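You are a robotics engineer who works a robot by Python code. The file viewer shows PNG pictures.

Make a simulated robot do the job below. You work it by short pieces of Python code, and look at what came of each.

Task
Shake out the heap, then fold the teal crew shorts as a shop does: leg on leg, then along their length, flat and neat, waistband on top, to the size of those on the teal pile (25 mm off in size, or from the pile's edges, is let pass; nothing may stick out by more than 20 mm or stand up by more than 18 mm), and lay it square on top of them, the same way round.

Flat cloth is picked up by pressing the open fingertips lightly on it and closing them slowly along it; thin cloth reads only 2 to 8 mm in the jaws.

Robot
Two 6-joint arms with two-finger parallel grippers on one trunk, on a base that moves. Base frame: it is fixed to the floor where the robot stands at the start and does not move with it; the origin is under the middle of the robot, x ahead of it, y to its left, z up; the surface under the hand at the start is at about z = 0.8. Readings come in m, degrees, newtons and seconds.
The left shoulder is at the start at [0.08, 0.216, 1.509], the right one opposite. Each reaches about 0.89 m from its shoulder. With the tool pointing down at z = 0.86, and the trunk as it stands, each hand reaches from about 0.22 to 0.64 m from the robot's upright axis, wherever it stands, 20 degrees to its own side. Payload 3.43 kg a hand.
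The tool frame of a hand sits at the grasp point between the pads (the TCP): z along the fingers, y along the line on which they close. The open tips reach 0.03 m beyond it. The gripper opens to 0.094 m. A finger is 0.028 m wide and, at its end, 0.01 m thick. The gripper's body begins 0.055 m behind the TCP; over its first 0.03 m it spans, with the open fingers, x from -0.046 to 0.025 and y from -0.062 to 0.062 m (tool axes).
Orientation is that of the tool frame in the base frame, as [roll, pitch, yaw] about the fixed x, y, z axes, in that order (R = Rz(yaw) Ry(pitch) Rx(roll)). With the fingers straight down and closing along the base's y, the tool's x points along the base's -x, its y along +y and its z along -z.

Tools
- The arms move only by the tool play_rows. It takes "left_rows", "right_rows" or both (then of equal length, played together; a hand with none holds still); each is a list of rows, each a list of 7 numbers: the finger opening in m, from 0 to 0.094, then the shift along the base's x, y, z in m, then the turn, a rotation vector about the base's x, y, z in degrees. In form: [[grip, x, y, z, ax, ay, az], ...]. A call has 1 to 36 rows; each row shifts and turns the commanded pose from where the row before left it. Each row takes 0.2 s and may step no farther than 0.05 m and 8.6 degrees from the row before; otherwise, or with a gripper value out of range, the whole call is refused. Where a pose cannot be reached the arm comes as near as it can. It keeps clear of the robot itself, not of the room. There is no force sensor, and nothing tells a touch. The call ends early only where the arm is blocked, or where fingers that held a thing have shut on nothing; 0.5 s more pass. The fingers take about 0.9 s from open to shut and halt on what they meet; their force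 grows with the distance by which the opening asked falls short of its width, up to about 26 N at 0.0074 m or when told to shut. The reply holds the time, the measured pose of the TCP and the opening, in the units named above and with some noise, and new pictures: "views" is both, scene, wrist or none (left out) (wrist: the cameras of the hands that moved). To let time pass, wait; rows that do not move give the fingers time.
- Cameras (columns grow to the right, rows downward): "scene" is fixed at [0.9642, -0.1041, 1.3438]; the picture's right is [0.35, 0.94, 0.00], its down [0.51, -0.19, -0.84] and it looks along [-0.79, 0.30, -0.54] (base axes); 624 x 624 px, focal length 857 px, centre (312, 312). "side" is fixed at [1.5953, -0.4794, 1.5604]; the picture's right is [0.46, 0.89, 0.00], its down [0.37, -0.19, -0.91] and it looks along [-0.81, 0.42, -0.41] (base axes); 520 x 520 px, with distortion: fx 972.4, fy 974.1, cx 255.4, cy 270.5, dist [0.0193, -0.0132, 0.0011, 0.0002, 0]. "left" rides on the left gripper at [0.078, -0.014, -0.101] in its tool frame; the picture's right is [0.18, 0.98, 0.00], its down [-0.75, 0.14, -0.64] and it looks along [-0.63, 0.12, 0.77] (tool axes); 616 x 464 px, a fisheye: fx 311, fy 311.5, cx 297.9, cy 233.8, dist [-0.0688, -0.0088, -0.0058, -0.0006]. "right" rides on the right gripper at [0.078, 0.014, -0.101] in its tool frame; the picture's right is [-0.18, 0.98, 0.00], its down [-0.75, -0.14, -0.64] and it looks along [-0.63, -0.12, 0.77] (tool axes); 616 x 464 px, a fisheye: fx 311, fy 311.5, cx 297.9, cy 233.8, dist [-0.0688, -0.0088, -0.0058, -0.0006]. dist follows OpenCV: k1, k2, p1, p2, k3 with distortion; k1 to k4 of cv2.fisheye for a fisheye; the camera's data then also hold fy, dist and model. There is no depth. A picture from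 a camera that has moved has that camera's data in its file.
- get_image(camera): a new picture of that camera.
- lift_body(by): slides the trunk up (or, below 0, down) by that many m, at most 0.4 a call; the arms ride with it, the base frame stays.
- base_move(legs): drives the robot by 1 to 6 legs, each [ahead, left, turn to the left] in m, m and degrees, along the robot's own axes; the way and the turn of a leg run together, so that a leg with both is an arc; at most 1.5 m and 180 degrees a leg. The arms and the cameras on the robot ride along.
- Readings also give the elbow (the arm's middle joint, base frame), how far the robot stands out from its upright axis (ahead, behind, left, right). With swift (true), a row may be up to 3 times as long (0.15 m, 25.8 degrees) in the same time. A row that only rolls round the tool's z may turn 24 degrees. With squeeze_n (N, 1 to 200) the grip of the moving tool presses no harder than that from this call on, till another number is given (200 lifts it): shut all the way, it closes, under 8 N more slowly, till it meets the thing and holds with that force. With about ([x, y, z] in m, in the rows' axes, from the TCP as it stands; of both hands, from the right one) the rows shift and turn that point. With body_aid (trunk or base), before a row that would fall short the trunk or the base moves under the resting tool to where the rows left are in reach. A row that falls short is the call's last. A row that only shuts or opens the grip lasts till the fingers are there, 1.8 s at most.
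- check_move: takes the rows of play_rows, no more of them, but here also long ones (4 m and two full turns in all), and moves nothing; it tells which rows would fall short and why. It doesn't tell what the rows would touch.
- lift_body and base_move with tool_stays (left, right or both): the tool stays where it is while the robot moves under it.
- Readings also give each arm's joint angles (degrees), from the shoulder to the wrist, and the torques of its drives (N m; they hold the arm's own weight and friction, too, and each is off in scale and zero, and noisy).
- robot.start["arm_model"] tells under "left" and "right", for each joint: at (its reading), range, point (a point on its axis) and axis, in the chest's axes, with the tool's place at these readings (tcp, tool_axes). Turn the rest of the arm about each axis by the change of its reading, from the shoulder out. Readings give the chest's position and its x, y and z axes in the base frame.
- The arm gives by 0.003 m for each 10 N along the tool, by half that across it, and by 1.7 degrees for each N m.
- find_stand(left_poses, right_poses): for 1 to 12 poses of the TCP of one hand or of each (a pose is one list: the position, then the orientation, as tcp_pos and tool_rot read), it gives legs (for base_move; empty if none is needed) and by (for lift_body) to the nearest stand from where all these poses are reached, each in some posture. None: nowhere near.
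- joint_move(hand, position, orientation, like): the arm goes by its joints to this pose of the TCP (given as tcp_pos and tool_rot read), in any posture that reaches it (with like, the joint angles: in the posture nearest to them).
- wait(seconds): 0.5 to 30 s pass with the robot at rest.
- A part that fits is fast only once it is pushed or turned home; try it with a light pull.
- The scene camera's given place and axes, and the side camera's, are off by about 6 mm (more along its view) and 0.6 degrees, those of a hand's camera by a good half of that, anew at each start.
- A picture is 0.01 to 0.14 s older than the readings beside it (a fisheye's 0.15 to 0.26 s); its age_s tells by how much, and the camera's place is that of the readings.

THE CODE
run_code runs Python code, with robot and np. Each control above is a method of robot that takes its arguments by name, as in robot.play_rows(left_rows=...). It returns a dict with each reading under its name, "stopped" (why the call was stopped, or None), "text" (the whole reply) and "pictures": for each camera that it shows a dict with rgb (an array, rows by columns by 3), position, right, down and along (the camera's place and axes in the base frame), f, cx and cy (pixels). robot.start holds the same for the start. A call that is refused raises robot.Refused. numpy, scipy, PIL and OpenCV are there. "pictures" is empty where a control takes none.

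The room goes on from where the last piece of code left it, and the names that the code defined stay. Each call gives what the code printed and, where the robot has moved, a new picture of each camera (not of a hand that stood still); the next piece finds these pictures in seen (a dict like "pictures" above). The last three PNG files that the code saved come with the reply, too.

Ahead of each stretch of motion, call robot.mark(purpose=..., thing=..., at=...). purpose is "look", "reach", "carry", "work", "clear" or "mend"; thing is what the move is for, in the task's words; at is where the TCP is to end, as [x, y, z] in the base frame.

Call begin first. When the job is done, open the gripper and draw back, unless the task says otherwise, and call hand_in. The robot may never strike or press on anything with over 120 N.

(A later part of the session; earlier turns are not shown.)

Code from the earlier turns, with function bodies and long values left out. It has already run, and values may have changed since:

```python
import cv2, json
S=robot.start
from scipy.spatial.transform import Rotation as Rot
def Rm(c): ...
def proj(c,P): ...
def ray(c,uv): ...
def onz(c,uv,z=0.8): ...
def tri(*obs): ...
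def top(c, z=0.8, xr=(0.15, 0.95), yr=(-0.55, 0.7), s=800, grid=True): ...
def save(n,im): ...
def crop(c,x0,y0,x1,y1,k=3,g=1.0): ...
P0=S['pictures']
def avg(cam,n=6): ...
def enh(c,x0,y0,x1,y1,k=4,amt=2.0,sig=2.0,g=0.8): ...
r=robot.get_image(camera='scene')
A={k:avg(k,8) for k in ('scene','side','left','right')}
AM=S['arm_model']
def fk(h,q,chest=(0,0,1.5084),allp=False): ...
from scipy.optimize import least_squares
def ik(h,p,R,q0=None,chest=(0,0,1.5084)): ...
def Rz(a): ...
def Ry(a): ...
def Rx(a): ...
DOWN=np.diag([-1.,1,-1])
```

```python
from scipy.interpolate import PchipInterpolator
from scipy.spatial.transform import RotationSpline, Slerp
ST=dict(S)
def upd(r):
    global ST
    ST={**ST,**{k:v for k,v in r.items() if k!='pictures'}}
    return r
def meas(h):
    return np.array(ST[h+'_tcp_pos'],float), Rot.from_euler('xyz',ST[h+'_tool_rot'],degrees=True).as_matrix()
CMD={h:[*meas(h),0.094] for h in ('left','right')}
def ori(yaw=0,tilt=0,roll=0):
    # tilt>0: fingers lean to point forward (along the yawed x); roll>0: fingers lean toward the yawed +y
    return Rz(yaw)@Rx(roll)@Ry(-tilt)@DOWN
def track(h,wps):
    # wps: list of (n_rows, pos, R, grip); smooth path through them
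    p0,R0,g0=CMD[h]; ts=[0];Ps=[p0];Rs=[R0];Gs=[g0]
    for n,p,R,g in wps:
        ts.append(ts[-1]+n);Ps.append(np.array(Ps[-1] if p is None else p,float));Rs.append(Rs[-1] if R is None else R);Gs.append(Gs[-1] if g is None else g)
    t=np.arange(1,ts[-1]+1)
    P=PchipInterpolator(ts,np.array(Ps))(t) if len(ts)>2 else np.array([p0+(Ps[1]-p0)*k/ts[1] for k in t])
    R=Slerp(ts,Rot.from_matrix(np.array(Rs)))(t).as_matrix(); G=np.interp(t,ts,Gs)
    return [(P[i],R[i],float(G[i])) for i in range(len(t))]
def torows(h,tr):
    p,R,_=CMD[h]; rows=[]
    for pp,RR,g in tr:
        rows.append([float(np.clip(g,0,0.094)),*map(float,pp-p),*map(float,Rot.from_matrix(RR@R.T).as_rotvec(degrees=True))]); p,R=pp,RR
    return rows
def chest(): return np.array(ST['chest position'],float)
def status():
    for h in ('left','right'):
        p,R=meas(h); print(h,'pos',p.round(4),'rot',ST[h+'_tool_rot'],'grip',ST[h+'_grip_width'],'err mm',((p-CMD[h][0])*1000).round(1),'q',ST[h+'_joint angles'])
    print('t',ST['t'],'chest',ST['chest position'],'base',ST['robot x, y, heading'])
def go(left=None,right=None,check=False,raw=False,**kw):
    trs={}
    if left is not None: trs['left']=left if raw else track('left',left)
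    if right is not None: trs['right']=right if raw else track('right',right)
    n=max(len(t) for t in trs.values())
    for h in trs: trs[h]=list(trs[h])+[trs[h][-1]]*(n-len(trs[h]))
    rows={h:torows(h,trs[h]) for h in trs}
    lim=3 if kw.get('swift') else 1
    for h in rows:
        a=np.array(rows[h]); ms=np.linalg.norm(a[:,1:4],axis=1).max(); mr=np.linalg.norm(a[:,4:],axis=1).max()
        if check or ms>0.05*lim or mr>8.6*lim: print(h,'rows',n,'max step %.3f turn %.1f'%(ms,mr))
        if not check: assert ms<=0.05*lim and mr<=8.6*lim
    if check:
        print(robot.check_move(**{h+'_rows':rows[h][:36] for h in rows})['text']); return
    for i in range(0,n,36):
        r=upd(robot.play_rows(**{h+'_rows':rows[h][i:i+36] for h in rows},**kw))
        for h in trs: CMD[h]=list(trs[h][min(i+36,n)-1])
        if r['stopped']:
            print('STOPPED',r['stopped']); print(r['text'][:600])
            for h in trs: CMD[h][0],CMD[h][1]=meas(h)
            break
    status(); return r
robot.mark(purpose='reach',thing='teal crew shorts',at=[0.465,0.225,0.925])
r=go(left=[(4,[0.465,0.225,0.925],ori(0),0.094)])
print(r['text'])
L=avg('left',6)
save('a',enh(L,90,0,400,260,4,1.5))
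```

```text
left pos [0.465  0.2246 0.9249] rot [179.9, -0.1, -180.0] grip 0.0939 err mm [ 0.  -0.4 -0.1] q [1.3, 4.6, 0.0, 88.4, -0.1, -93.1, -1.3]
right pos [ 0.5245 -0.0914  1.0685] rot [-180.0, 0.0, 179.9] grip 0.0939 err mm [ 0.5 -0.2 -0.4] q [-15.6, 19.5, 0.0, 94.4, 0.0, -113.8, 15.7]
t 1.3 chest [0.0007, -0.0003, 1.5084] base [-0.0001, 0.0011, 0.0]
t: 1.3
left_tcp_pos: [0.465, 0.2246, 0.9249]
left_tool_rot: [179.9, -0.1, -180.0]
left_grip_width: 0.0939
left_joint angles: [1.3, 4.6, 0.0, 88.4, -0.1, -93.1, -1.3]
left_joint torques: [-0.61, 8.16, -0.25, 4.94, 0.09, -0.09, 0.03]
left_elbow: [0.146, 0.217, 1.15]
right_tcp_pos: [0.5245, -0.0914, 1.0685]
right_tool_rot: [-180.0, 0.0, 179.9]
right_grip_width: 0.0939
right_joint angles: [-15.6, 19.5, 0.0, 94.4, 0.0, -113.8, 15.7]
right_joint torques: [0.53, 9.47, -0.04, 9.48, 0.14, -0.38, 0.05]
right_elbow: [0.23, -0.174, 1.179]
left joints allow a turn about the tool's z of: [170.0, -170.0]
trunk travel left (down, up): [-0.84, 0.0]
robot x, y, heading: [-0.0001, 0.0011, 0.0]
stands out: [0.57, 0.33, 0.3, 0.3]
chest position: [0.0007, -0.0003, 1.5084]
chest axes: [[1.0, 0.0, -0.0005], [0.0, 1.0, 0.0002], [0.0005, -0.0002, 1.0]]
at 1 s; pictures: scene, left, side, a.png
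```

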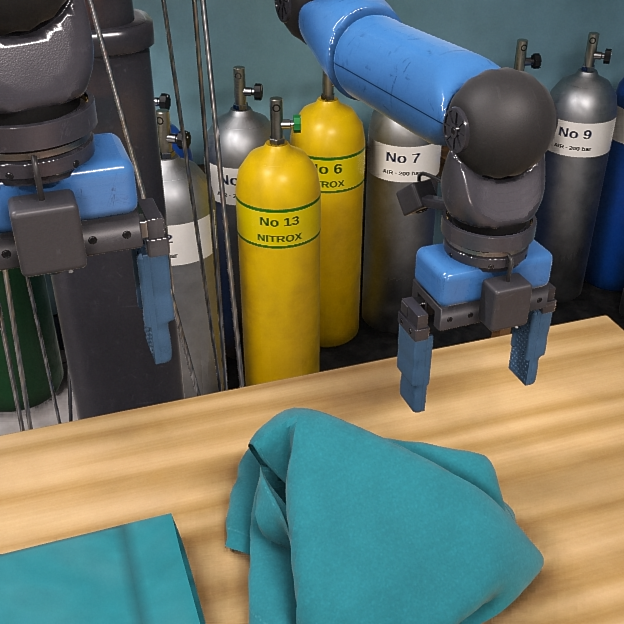

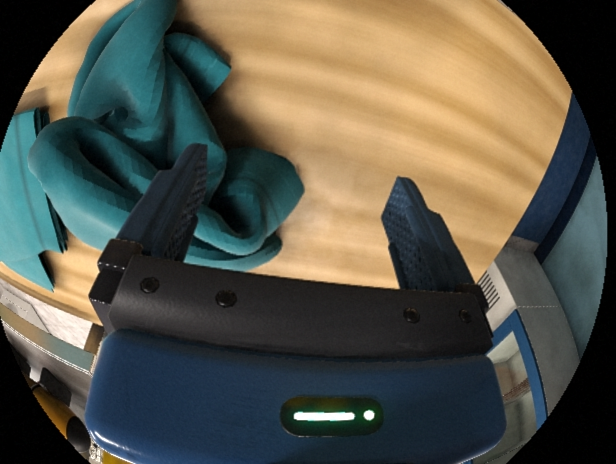

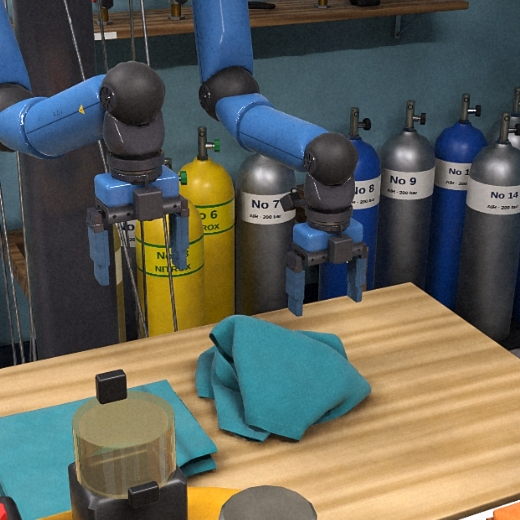

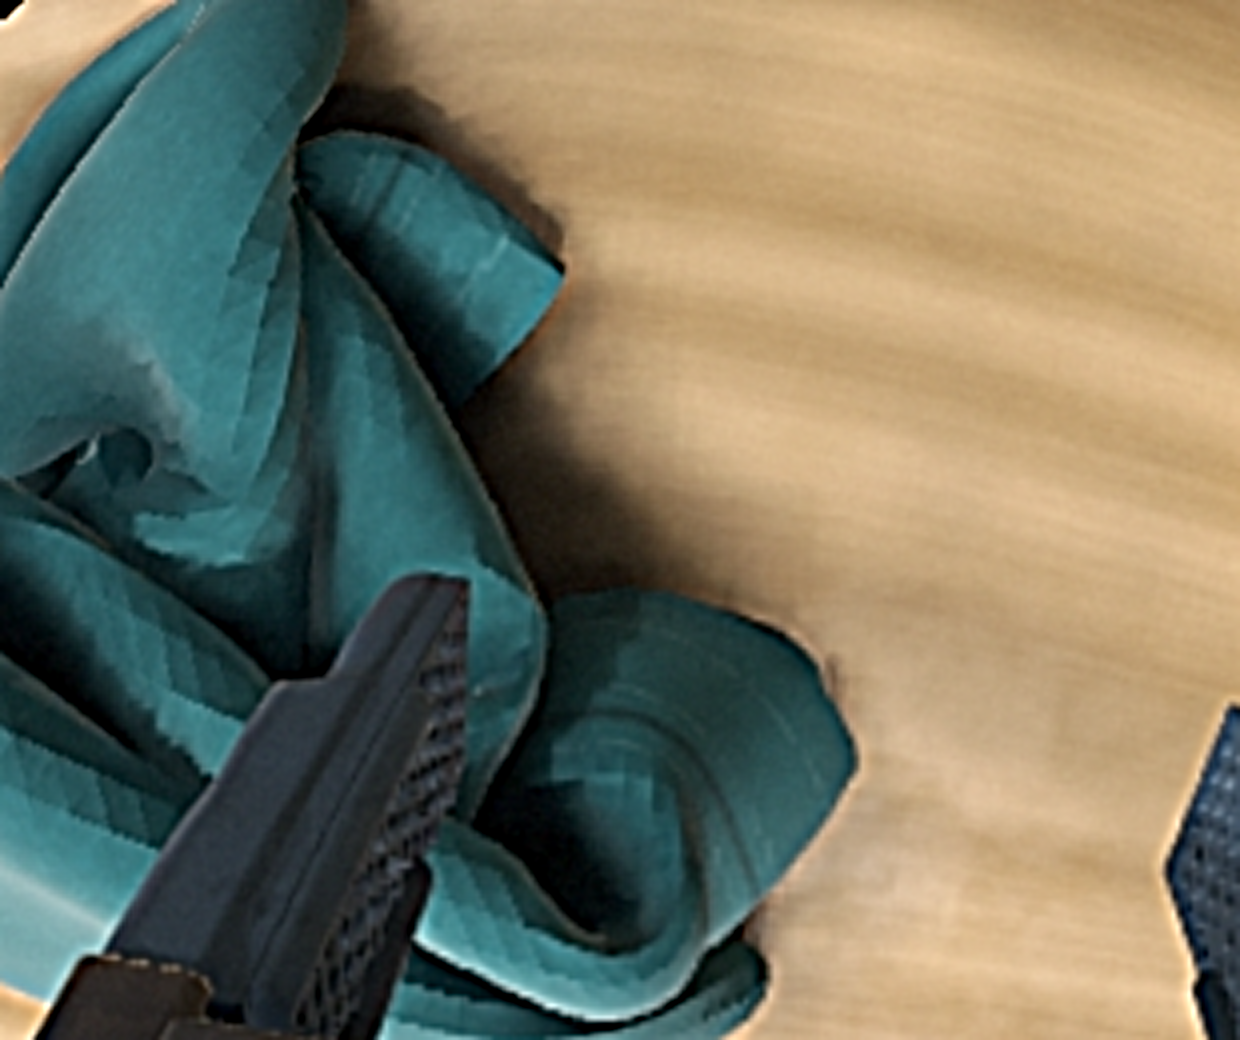

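```python
L=avg('left',12)
print('c1',tri((L,(231.3,67.3)),(A['left'],(176,64)),(A['right'],(484.5,18))))
print('c2',tri((L,(304.5,190)),(A['left'],(234,151))))
def enh2(c,x0,y0,x1,y1,k=8,sig=5,gain=4):
    im=c.get('f32',c['rgb'].astype(np.float32))[y0:y1,x0:x1]
    g=np.log(im[...,1]*.5+im[...,2]*.3+im[...,0]*.2+8)
    g=cv2.resize(g,None,fx=k,fy=k,interpolation=cv2.INTER_CUBIC)
    b=cv2.GaussianBlur(g,(0,0),sig*k)
    o=128+128*(gain*(g-b)+0.8*(b-b.mean()))
    return np.clip(o,0,255).astype(np.uint8)
save('a',enh(L,150,15,250,115,9,1.0,2,0.55)); save('b',enh(L,190,130,320,280,7,1.0,2,0.55))
save('c',top(L,0.81,(0.33,0.68),(0.02,0.32),3000))
```

```text
c1 (array([0.42771929, 0.17137495, 0.80759714]), [0.0014903199949875415, 0.001717912772289244, 0.0026338444309075546])
c2 (array([0.52958818, 0.24331643, 0.79238546]), [0.00021265387920807563, 0.0002118754808011756])
at 1 s; pictures: a.png, b.png, c.png
```

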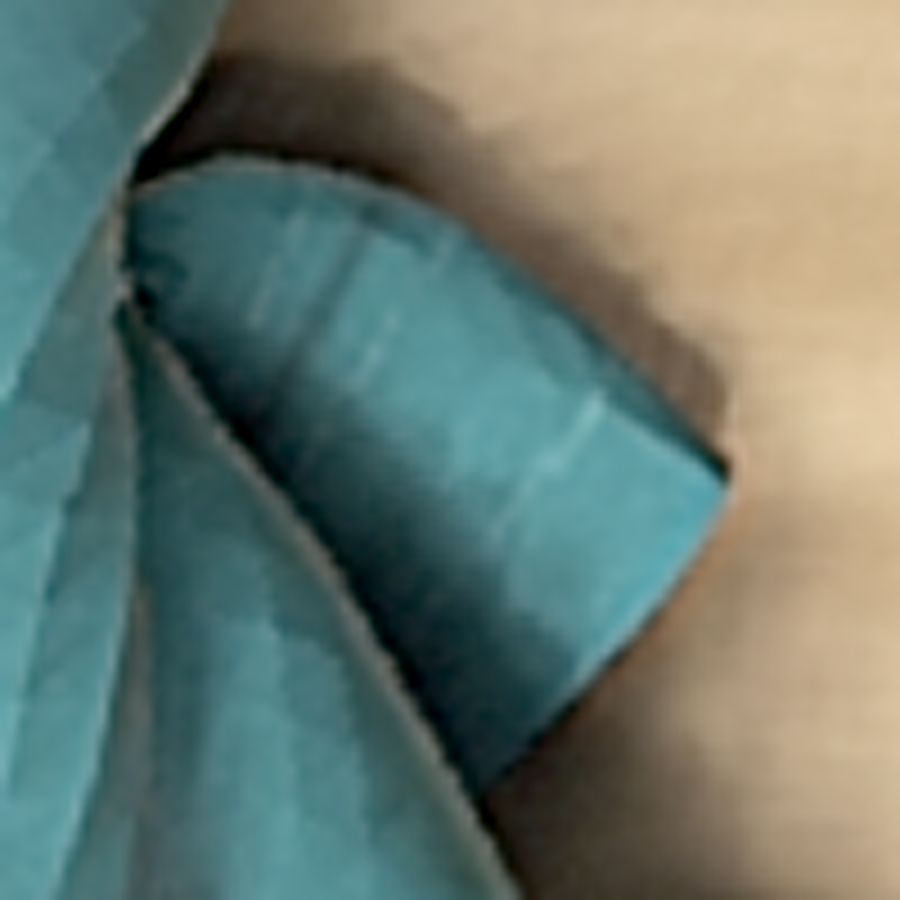

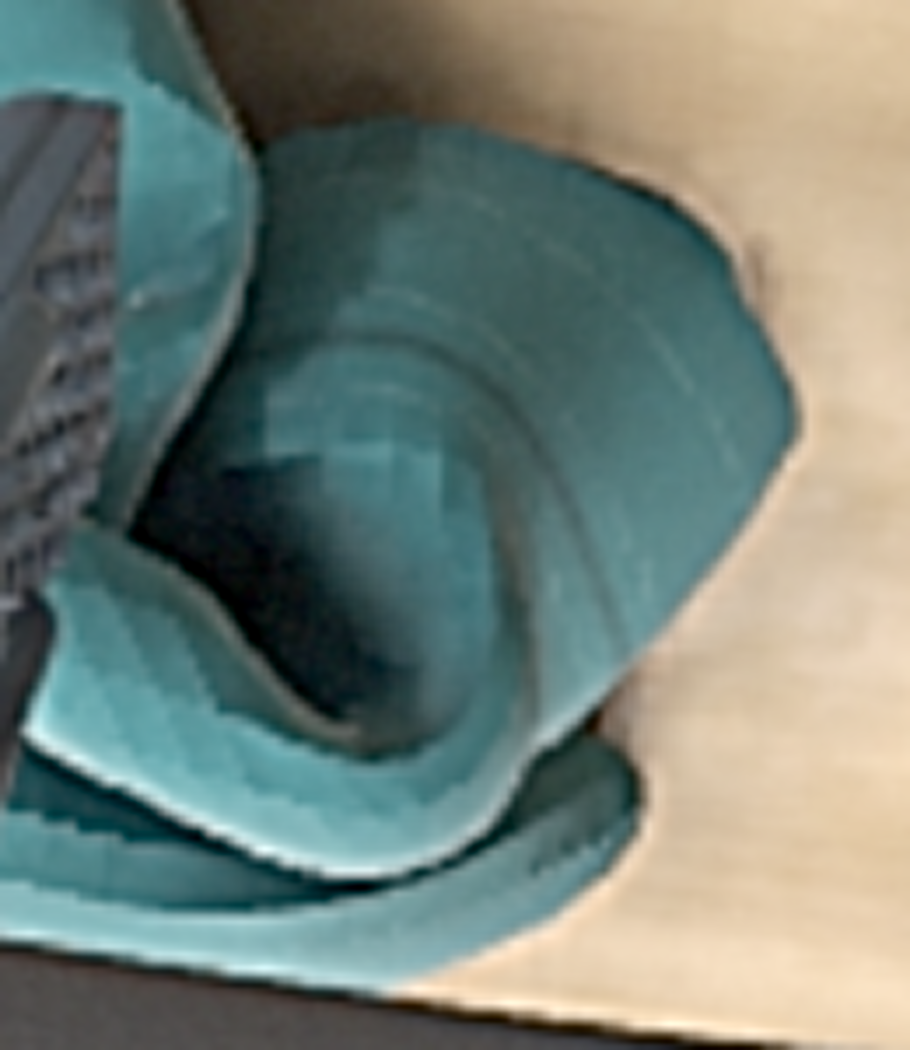

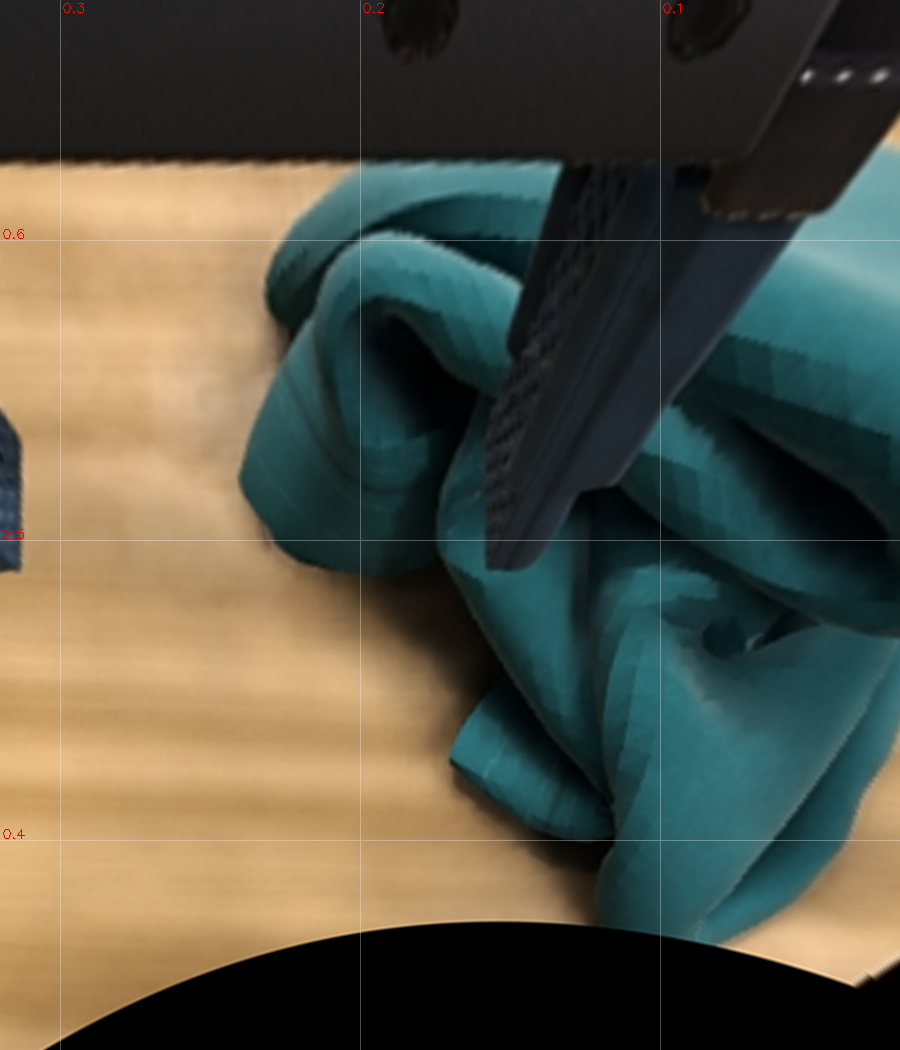

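```python
def hp(im):
    g=im.astype(np.float32).mean(2); return cv2.GaussianBlur(g,(0,0),1.5)-cv2.GaussianBlur(g,(0,0),12)
for xr,yr in [((0.40,0.50),(0.26,0.36)),((0.5,0.6),(0.26,0.35)),((0.40,0.50),(0.34,0.48))]:
    sc=[]
    zs=np.arange(0.77,0.83,0.002)
    for z in zs:
        a=hp(top(L,z,xr,yr,1000,False)); b=hp(top(A['left'],z,xr,yr,1000,False))
        sc.append(np.corrcoef(a.ravel(),b.ravel())[0,1])
    print(xr,yr,zs[np.argmax(sc)].round(3),np.max(sc).round(2),np.min(sc).round(2))
# left table edge
for z in (0.79,0.8,0.81):
    print(z,[onz(L,uv,z).round(3) for uv in [(573,92),(545,180),(510,238)]],[onz(A['left'],uv,z).round(3) for uv in [(499,38),(480,120),(450,195)]])
tips=[meas('left')[0]+meas('left')[1]@np.array([x,y,0.03]) for x in (0.014,-0.014) for y in (-0.047,0.047)]
print(proj(L,tips).round(1)); print(proj(seen['scene'],tips).round(1)); print(proj(seen['side'],tips).round(1))
save('a',crop(L,150,120,480,260,4,0.5)); save('b',crop(seen['scene'],380,290,560,430,6,0.7)); save('c',crop(seen['side'],275,250,385,330,8,0.7))
```

```text
(0.4, 0.5) (0.26, 0.36) 0.774 0.97 0.48
(0.5, 0.6) (0.26, 0.35) 0.79 0.35 0.16
(0.4, 0.5) (0.34, 0.48) 0.77 0.98 0.48
0.79 [array([0.314, 0.522, 0.79 ]), array([0.447, 0.521, 0.79 ]), array([0.54 , 0.513, 0.79 ])] [array([0.294, 0.52 , 0.79 ]), array([0.417, 0.527, 0.79 ]), array([0.534, 0.53 , 0.79 ])]
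0.8 [array([0.317, 0.509, 0.8  ]), array([0.445, 0.508, 0.8  ]), array([0.534, 0.501, 0.8  ])] [array([0.296, 0.513, 0.8  ]), array([0.416, 0.52 , 0.8  ]), array([0.529, 0.522, 0.8  ])]
0.81 [array([0.32 , 0.496, 0.81 ]), array([0.442, 0.494, 0.81 ]), array([0.527, 0.488, 0.81 ])] [array([0.299, 0.506, 0.81 ]), array([0.415, 0.512, 0.81 ]), array([0.524, 0.515, 0.81 ])]
[[205.7 145.3]
 [394.7 176.8]
 [204.  193.9]
 [377.4 220.1]]
[[409.9 387.4]
 [505.9 364.3]
 [424.9 407. ]
 [523.1 382.5]]
[[296.1 312.4]
 [348.8 299.8]
 [305.3 319.9]
 [358.6 307. ]]
at 1 s; pictures: a.png, b.png, c.png
```

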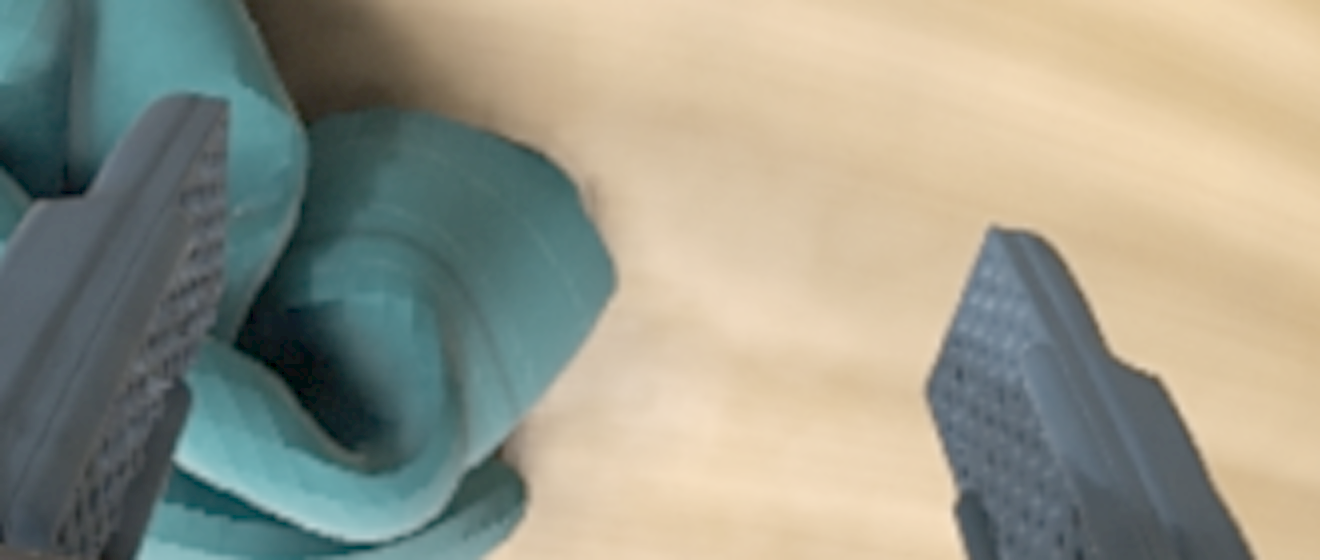

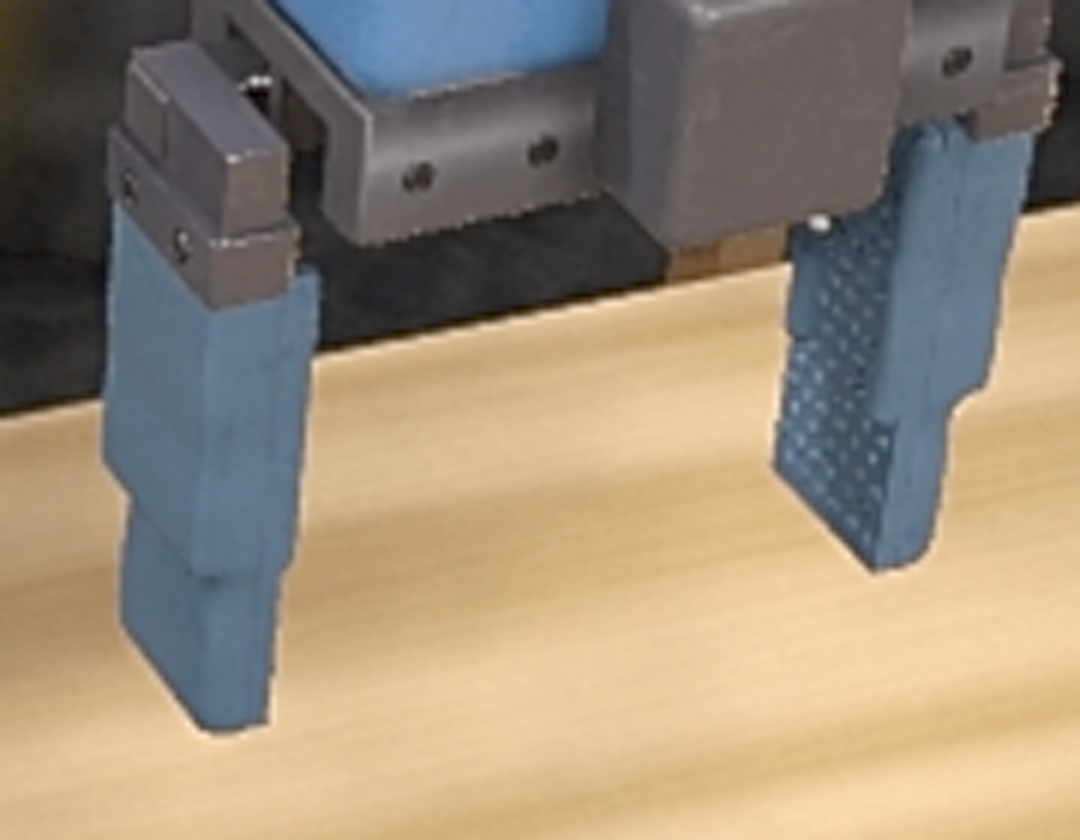

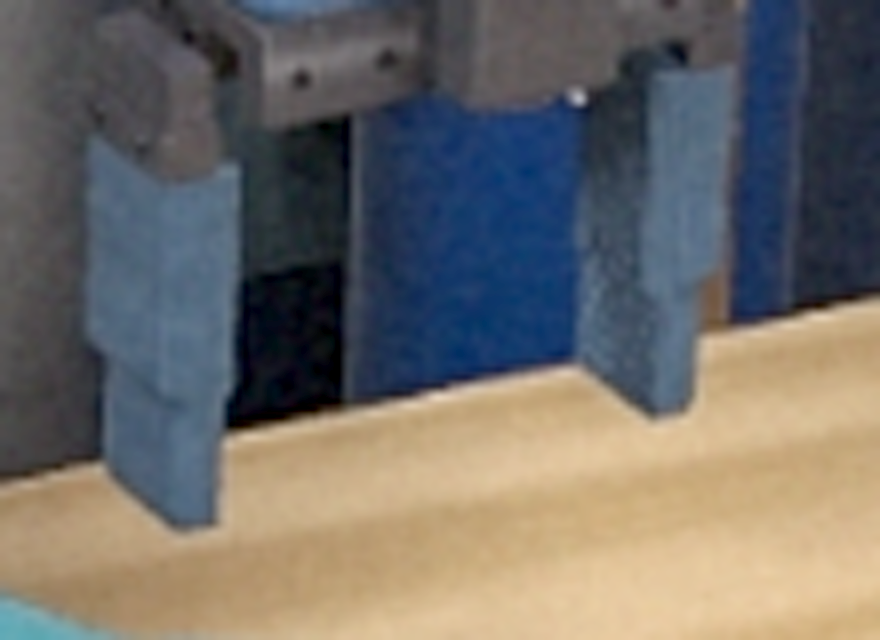

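```python
def tipsof(p,R,w=0.094): return [p+R@np.array([x,y*w/2,0.03]) for x in (0.014,-0.014) for y in (-1,1)]
pL0=np.array(S['left_tcp_pos']);pR0=np.array(S['right_tcp_pos'])
def tile(items,k=10,r=12,cols=5):
    out=[]
    for c,uv in items:
        u,v=int(round(uv[0])),int(round(uv[1]))
        im=np.pad(c['rgb'],((r,r),(r,r),(0,0)))[v:v+2*r+1,u:u+2*r+1]
        im=cv2.resize(im,None,fx=k,fy=k,interpolation=cv2.INTER_CUBIC); im=(255*(im/255.)**0.6).astype(np.uint8)
        cv2.drawMarker(im,(int((uv[0]-u+r+.5)*k),int((uv[1]-v+r+.5)*k)),(255,0,0),cv2.MARKER_CROSS,12,1)
        cv2.putText(im,'%.1f,%.1f'%tuple(uv),(2,12),0,.45,(255,255,0),1); im[-1]=0; im[:,-1]=0
        out.append(im)
    while len(out)%cols: out.append(out[0]*0)
    return np.vstack([np.hstack(out[i:i+cols]) for i in range(0,len(out),cols)])
it=[]
tR=tipsof(pR0,DOWN); tL=tipsof(pL0,DOWN)
for cam,T in [('right',tR),('scene',tR[1::2]+tL[0::2]),('side',tR),('side',tL)]:
    it+=[(A[cam],uv) for uv in proj(A[cam],T)]
save('a',tile(it,cols=4))
it=[(A['left'],(499,36)),(A['scene'],(606,316)),(A['side'],(411,283)),(A['right'],(565,238)),
    (A['right'],(337,23)),(A['scene'],(171,514)),(A['side'],(167,380)),(A['left'],(46,98)),(L,(33,109)),
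    (A['right'],(353,171)),(A['left'],(58,212)),(A['side'],(218,452)),(L,(62,251)),(A['right'],(122,84)),(A['right'],(310,234)),(L,(53,289))]
save('b',tile(it,cols=4))
```

```text
at 1 s; pictures: a.png, b.png
```

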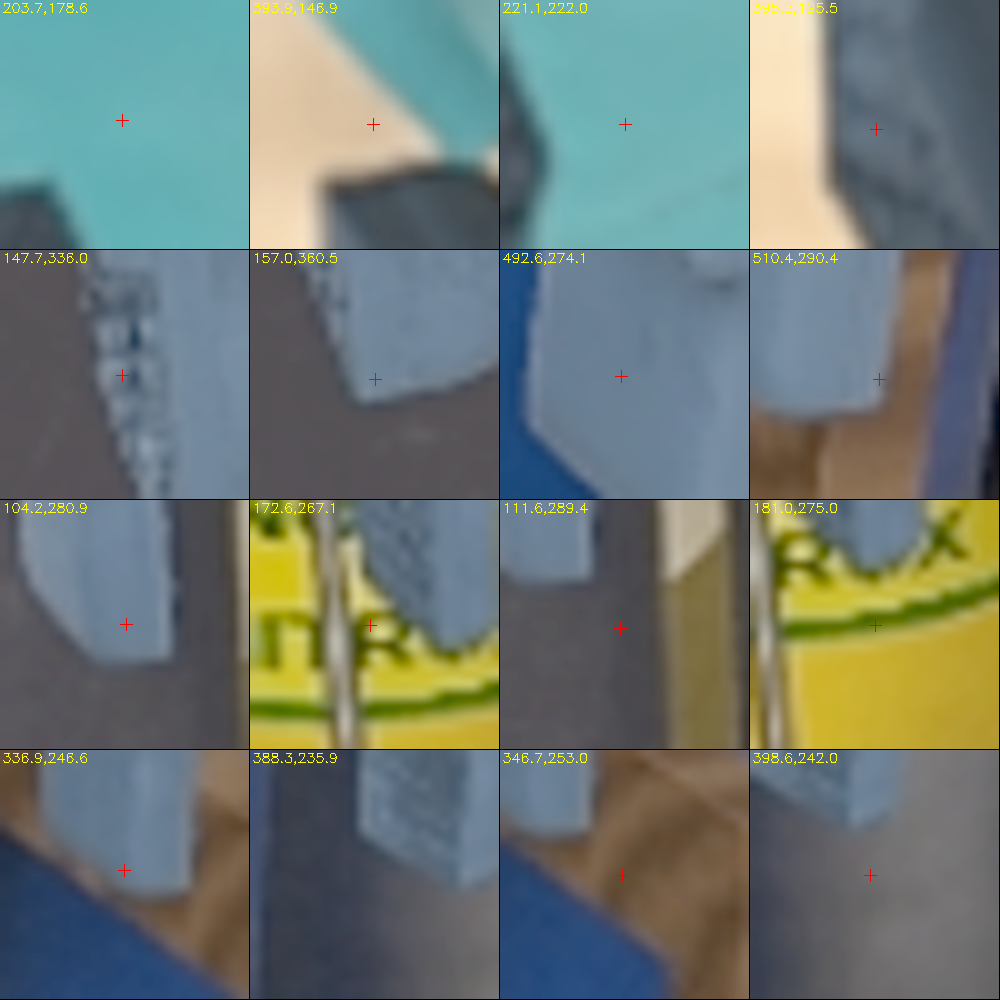

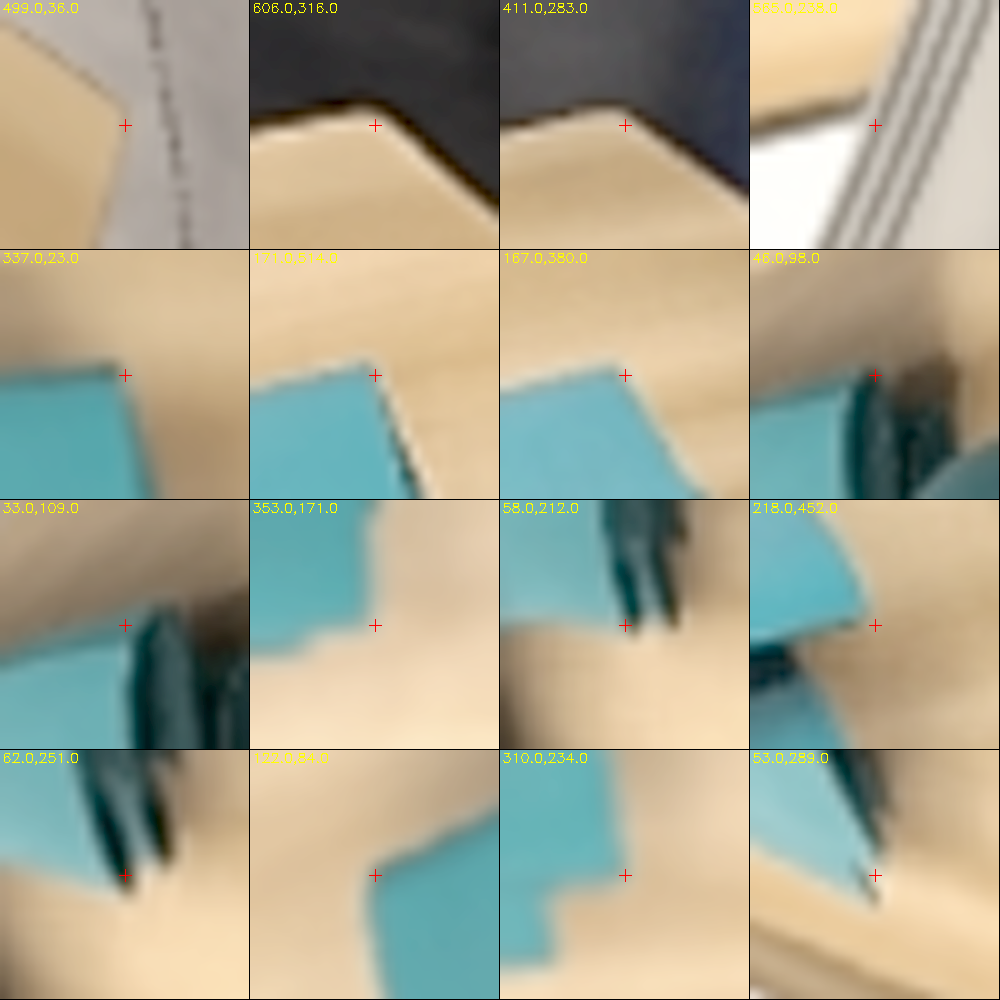

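```python
COR={k:np.zeros(6) for k in ('scene','side','left','right')}
def cal(c,name,x=None):
    x=COR[name] if x is None else x
    R=Rm(c); U,_,Vt=np.linalg.svd(R); R=U@Vt
    d=dict(c); d['position']=c['position']+R.T@x[:3]
    R2=Rot.from_rotvec(x[3:]).as_matrix()@R
    d['right'],d['down'],d['along']=R2; return d
pL1=np.array([0.465,0.2247,0.9249]); tL1=tipsof(pL1,DOWN)
KN=[ # name, cam, point, uv
 ('left',L,tL1[0],(206.6,144.4)),('left',L,tL1[1],(397.6,176.4)),('left',L,tL1[3],(381.1,217.6)),
 ('right',A['right'],tR[0],(196.6,184.6)),('right',A['right'],tR[1],(388.4,152.4)),('right',A['right'],tR[2],(213.3,225.6)),('right',A['right'],tR[3],(390.4,201.0)),
 ('scene',A['scene'],tL1[2],(424.3,409.9)),('scene',A['scene'],tL1[3],(525.4,384.9)),('scene',A['scene'],tL1[1],(508.8,367.6)),
 ('scene',A['scene'],tR[3],(155.4,363.0)),('scene',A['scene'],tL[2],(510.8,293.6)),
 ('side',A['side'],tL1[2],(301.7,315.2)),('side',A['side'],tL1[3],(356.1,301.7)),
 ('side',A['side'],tR[2],(108.8,284.6)),('side',A['side'],tL[2],(343.5,248.7)),('side',A['side'],tL[1],(385.4,231.6)),('side',A['side'],tL[3],(396.7,237.5))]
UN={'tc':[('left',A['left'],(499.5,34.8)),('scene',A['scene'],(605.8,314.6)),('side',A['side'],(410.5,281.4))],
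    'pc':[('right',A['right'],(336.3,22.0)),('scene',A['scene'],(170.5,512.8)),('side',A['side'],(166.2,379.2)),('left',A['left'],(44.6,97.6)),('left',L,(36.0,107.2))],
    'pw':[('right',A['right'],(352.2,171.0)),('left',A['left'],(59,212.8)),('side',A['side'],(217.2,451.2)),('left',L,(62.3,252.8))],
    'ph':[('right',A['right'],(310,234.8)),('left',L,(53.8,287))],
    'c1':[('left',L,(230.6,68)),('left',A['left'],(175.6,63.8)),('right',A['right'],(484.3,17.6))],
    'c2':[('left',L,(304,189.5)),('left',A['left'],(233.6,150.6))]}
names=list(COR); keys=list(UN)
def res(x):
    cs={n:x[6*i:6*i+6] for i,n in enumerate(names)}; out=[]
    for n,c,p,uv in KN: out+=list((proj(cal(c,n,cs[n]),p)[0]-uv)/0.8)
    for j,k in enumerate(keys):
        for n,c,uv in UN[k]: out+=list((proj(cal(c,n,cs[n]),x[24+3*j:27+3*j])[0]-uv)/0.8)
    for n in names:
        s=1 if n in('scene','side') else .55
        out+=list(cs[n][:3]/(np.array([.004,.004,.007])*s))+list(cs[n][3:]/np.radians(.45*s))
    return np.array(out)
x0=np.r_[np.zeros(24),np.concatenate([tri(*[(c,uv) for n,c,uv in UN[k]])[0] for k in keys])]
s=least_squares(res,x0,x_scale=0.005); print(np.abs(s.fun).max(),np.sqrt((s.fun**2).mean()))
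sd=np.sqrt(np.diag(np.linalg.inv(s.jac.T@s.jac)))
for i,n in enumerate(names): COR[n]=s.x[6*i:6*i+6]; print(n,(COR[n][:3]*1000).round(1),np.degrees(COR[n][3:]).round(2))
for j,k in enumerate(keys): print(k,s.x[24+3*j:27+3*j].round(4),sd[24+3*j:27+3*j].round(4))
A0={k:cal(A[k],k) for k in A}; L0=cal(L,'left')
def pic(cam,n=5): return cal(avg(cam,n),cam)
```

```text
1.8618907401723561 0.7672223862049719
scene [ 1.8 -1.3  4.6] [-0.03  0.15  0.17]
side [ 2.5 -0.8 -3. ] [ 0.32 -0.04  0.09]
left [-0.5  0.2  0.8] [ 0.15  0.26 -0.02]
right [ 3.4 -2.7  1.4] [-0.09 -0.03  0.23]
tc [0.2939 0.5116 0.8006] [0.0022 0.0023 0.0022]
pc [ 0.448  -0.0336  0.8225] [0.0008 0.0007 0.0009]
pw [ 0.6403 -0.0411  0.8221] [0.001  0.0009 0.0011]
ph [ 0.7348 -0.1111  0.8197] [0.0027 0.0016 0.0027]
c1 [0.4278 0.17   0.8103] [0.0008 0.0007 0.0021]
c2 [0.5306 0.2412 0.7927] [0.0024 0.0007 0.004 ]
at 1 s; pictures: none, as the robot has not moved
```

```python
print('bulge',tri((L0,(226.5,153)),(A0['left'],(170,124))))
print('bulge2',tri((L0,(210,173)),(A0['left'],(155,137))))
print('flap near',tri((L0,(247,147)),(A0['left'],(193,120))))
print('ridge',tri((A0['scene'],(487,456)),(A0['side'],(338,335)),(A0['right'],(507,65))))
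for uv in [(227,152),(247,147),(285,157),(296,169),(304,189),(280,225),(243,178),(265,192),(240,255)]:
    print(uv,[onz(L0,uv,z)[:2].round(3) for z in (0.803,0.82,0.84,0.86)])
save('a',top(L0,0.805,(0.42,0.66),(0.10,0.30),4000));save('b',top(A0['left'],0.805,(0.42,0.66),(0.10,0.30),4000))
```

```text
bulge (array([0.48899776, 0.17576841, 0.82779048]), [0.0007380282052349441, 0.0007380282052349471])
bulge2 (array([0.49325432, 0.16938601, 0.85253725]), [0.0012737670737243657, 0.0012737670737244142])
flap near (array([0.50283887, 0.18612571, 0.77984837]), [0.0008737692536102494, 0.0008737692536103965])
ridge (array([0.4969182 , 0.21814272, 0.8417206 ]), [0.012281073894472134, 0.019057454403595388, 0.030214037242824607])
(227, 152) [array([0.5  , 0.172]), array([0.491, 0.175]), array([0.481, 0.178]), array([0.471, 0.182])]
(247, 147) [array([0.493, 0.188]), array([0.485, 0.19 ]), array([0.476, 0.192]), array([0.467, 0.193])]
(285, 157) [array([0.497, 0.219]), array([0.489, 0.218]), array([0.479, 0.218]), array([0.47 , 0.217])]
(296, 169) [array([0.506, 0.23 ]), array([0.497, 0.228]), array([0.487, 0.226]), array([0.476, 0.225])]
(304, 189) [array([0.524, 0.24 ]), array([0.514, 0.237]), array([0.502, 0.235]), array([0.49 , 0.232])]
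(280, 225) [array([0.566, 0.226]), array([0.552, 0.224]), array([0.537, 0.223]), array([0.521, 0.221])]
(243, 178) [array([0.522, 0.188]), array([0.512, 0.189]), array([0.5  , 0.191]), array([0.488, 0.193])]
(265, 192) [array([0.533, 0.208]), array([0.522, 0.208]), array([0.509, 0.208]), array([0.496, 0.208])]
(240, 255) [array([0.611, 0.191]), array([0.594, 0.192]), array([0.575, 0.194]), array([0.555, 0.196])]
at 1 s; pictures: a.png, b.png
```

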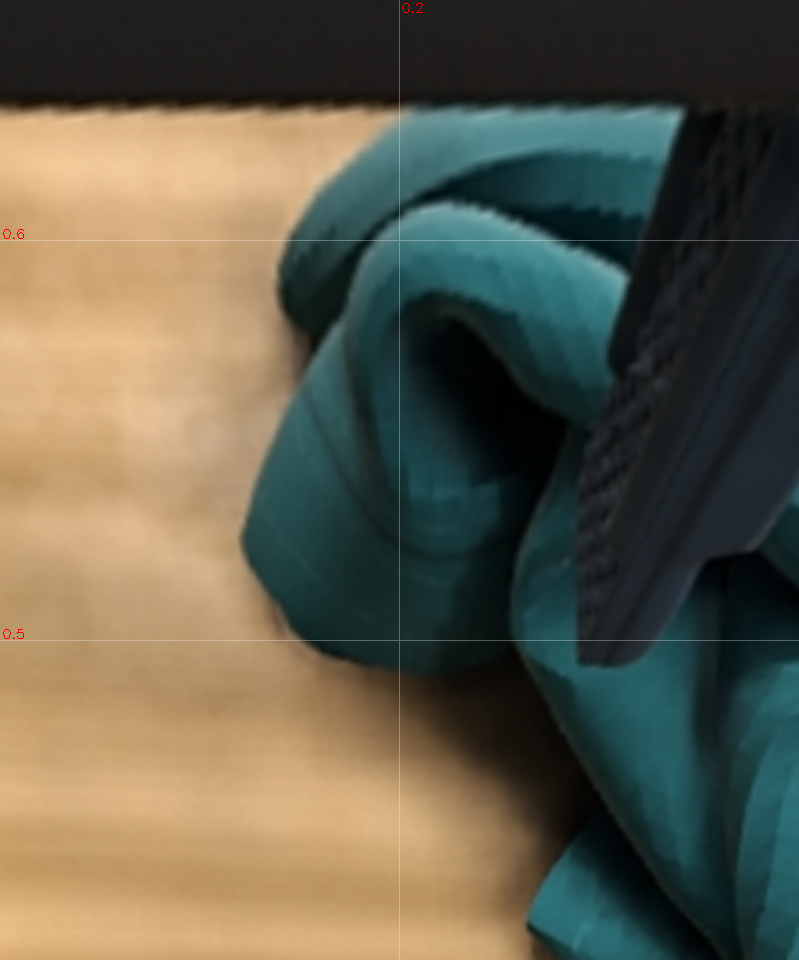

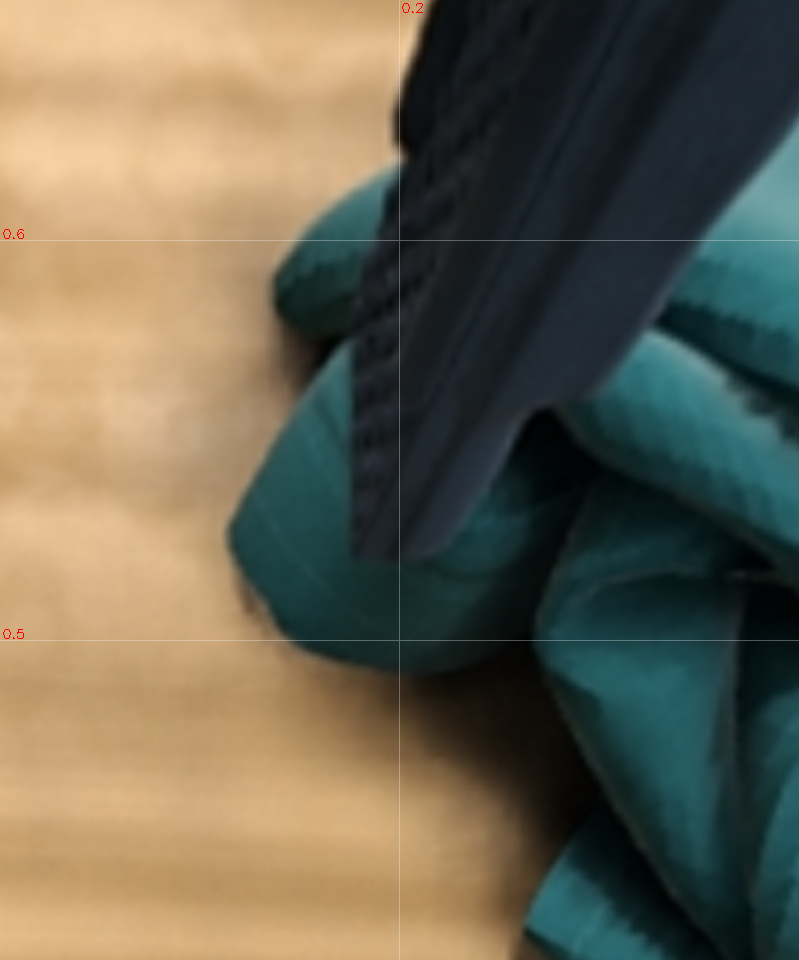

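```python
robot.mark(purpose='reach',thing='waistband corner of the teal crew shorts',at=[0.523,0.226,0.832])
r=go(left=[(4,[0.518,0.229,0.885],ori(-30),0.066),(3,[0.523,0.227,0.845],None,None),(3,[0.523,0.226,0.832],None,None)])
print(r['left_joint torques'])
```

```text
left pos [0.5236 0.2264 0.8351] rot [-179.5, 0.0, 150.1] grip 0.0661 err mm [0.6 0.4 3.1] q [1.6, 19.8, 0.0, 50.8, 0.5, -70.9, -31.7]
right pos [ 0.5235 -0.0914  1.0688] rot [-180.0, 0.1, 179.9] grip 0.0939 err mm [-0.5 -0.2 -0.1] q [-15.6, 19.4, 0.0, 94.4, 0.0, -113.8, 15.7]
t 3.8 chest [-0.0008, -0.0003, 1.5085] base [-0.0002, 0.0011, 0.0]
[-0.11, 8.63, -0.27, 3.35, -0.08, 0.09, 0.0]
at 4 s; pictures: scene, left, side
```

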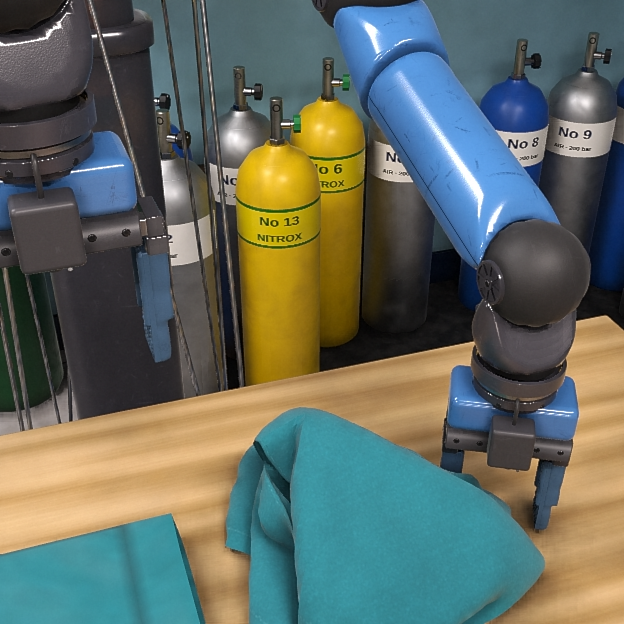

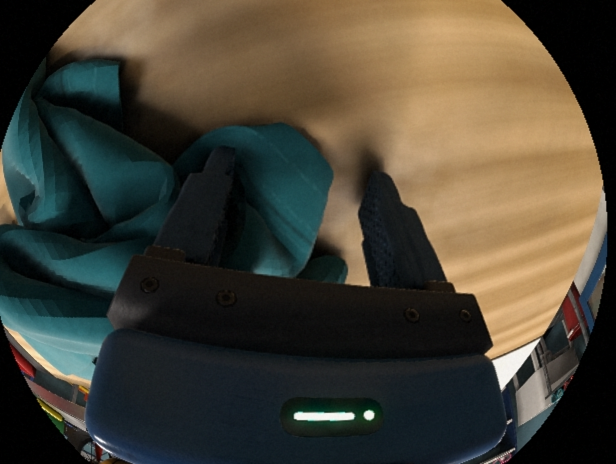

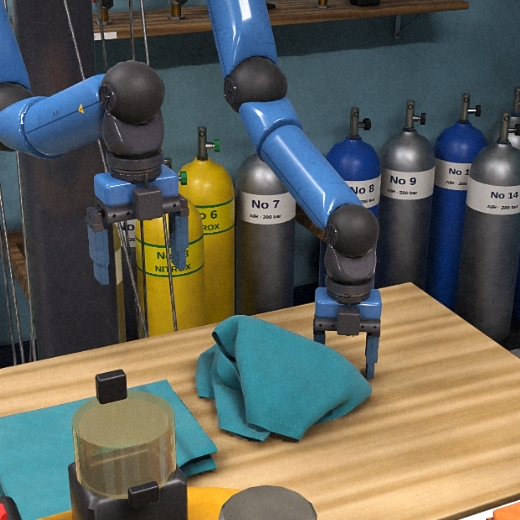

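```python
robot.mark(purpose='reach',thing='waistband corner of the teal crew shorts',at=[0.523,0.226,0.833])
r=go(left=[(7,[0.523,0.226,0.833],None,0.0),(2,None,None,0.0)])
save('a',crop(pic('left',4),150,60,450,300,4,0.55))
```

```text
left pos [0.5232 0.2259 0.8355] rot [-180.0, 0.3, 149.9] grip 0.0072 err mm [ 0.2 -0.1  2.5] q [1.4, 19.3, 0.0, 51.8, 0.2, -70.8, -31.6]
right pos [ 0.5238 -0.0914  1.0688] rot [-180.0, 0.1, 179.9] grip 0.0939 err mm [-0.2 -0.2 -0.1] q [-15.6, 19.5, 0.0, 94.4, 0.0, -113.8, 15.7]
t 7.0 chest [-0.0005, -0.0003, 1.5084] base [-0.0001, 0.0011, 0.0]
at 7 s; pictures: scene, left, side, a.png
```

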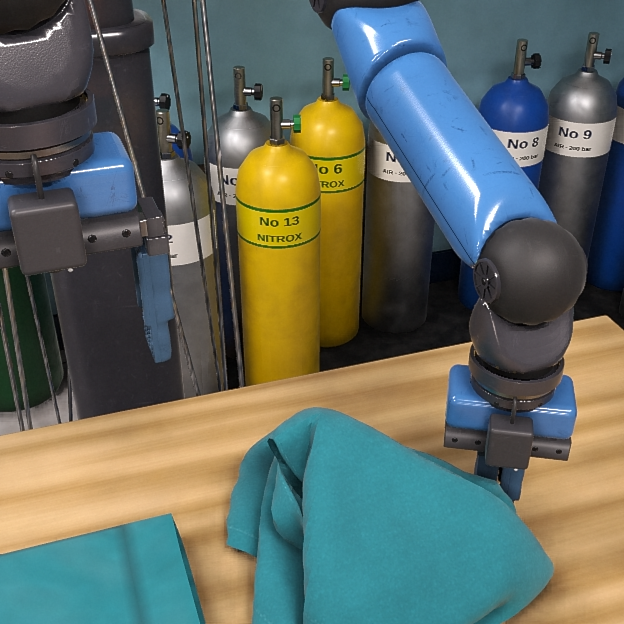

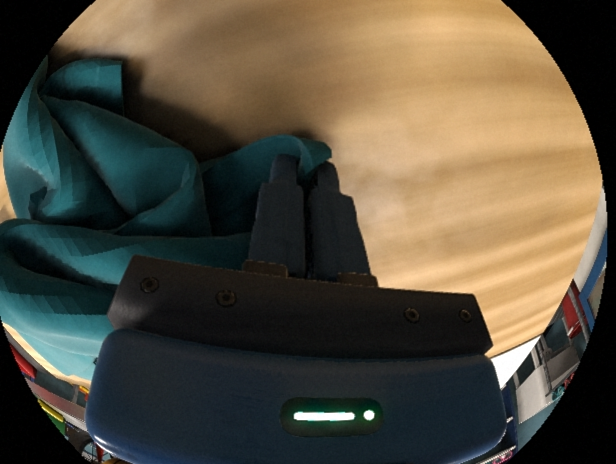

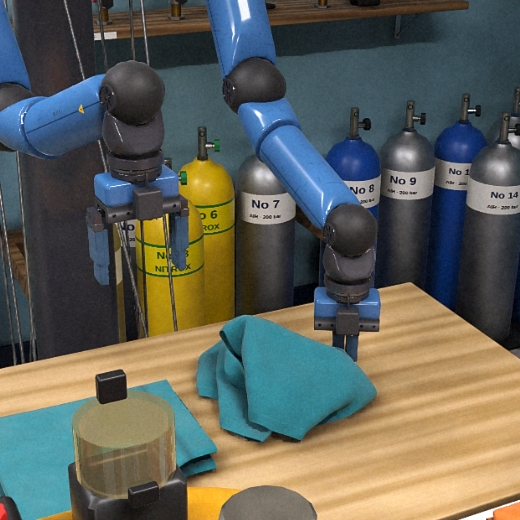

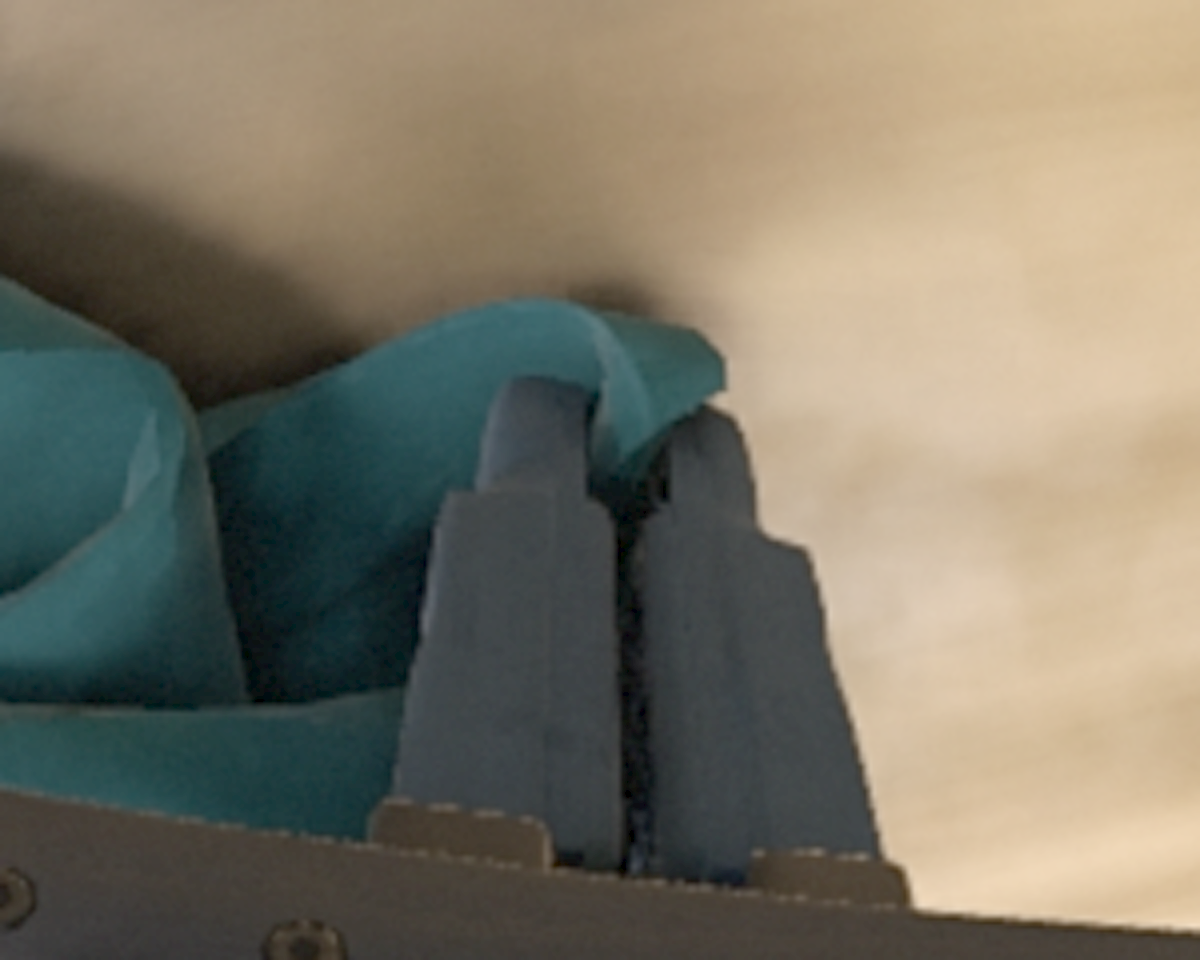

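```python
def feas(h,tr,ch=None,verbose=True):
    q=np.array(ST[h+'_joint angles'],float); ch=chest() if ch is None else np.array(ch); worst=0; qs=[]
    hd=ST['robot x, y, heading'][2]; Rb=Rz(hd)
    for p,R,g in tr:
        q,e=ik(h,Rb.T@(p-ch),Rb.T@R,q,(0,0,0)); worst=max(worst,e); qs.append(q)
    qs=np.array(qs)
    if verbose: print(h,'worst %.1f'%worst,'min',qs.min(0).round(),'max',qs.max(0).round(),'maxstep',np.abs(np.diff(qs,axis=0)).max(0).round() if len(qs)>1 else '')
    return worst
wp=[(2,[0.523,0.232,0.865],ori(-28,2),0),(4,[0.53,0.265,1.0],ori(-15,20),0),(6,[0.58,0.28,1.25],ori(0,55),0),(6,[0.635,0.28,1.45],ori(0,75),0)]
feas('left',track('left',wp)); go(left=wp,check=True)
```

```text
left worst 0.0 min [  2.   4.   0.  56.   1. -87. -31.] max [ 12.  31.   0. 131.  11. -73.  -4.] maxstep [ 2.  4.  0. 10.  2.  4.  3.]
left rows 18 max step 0.045 turn 6.3
every row is in reach
at 7 s; pictures: scene, side
```

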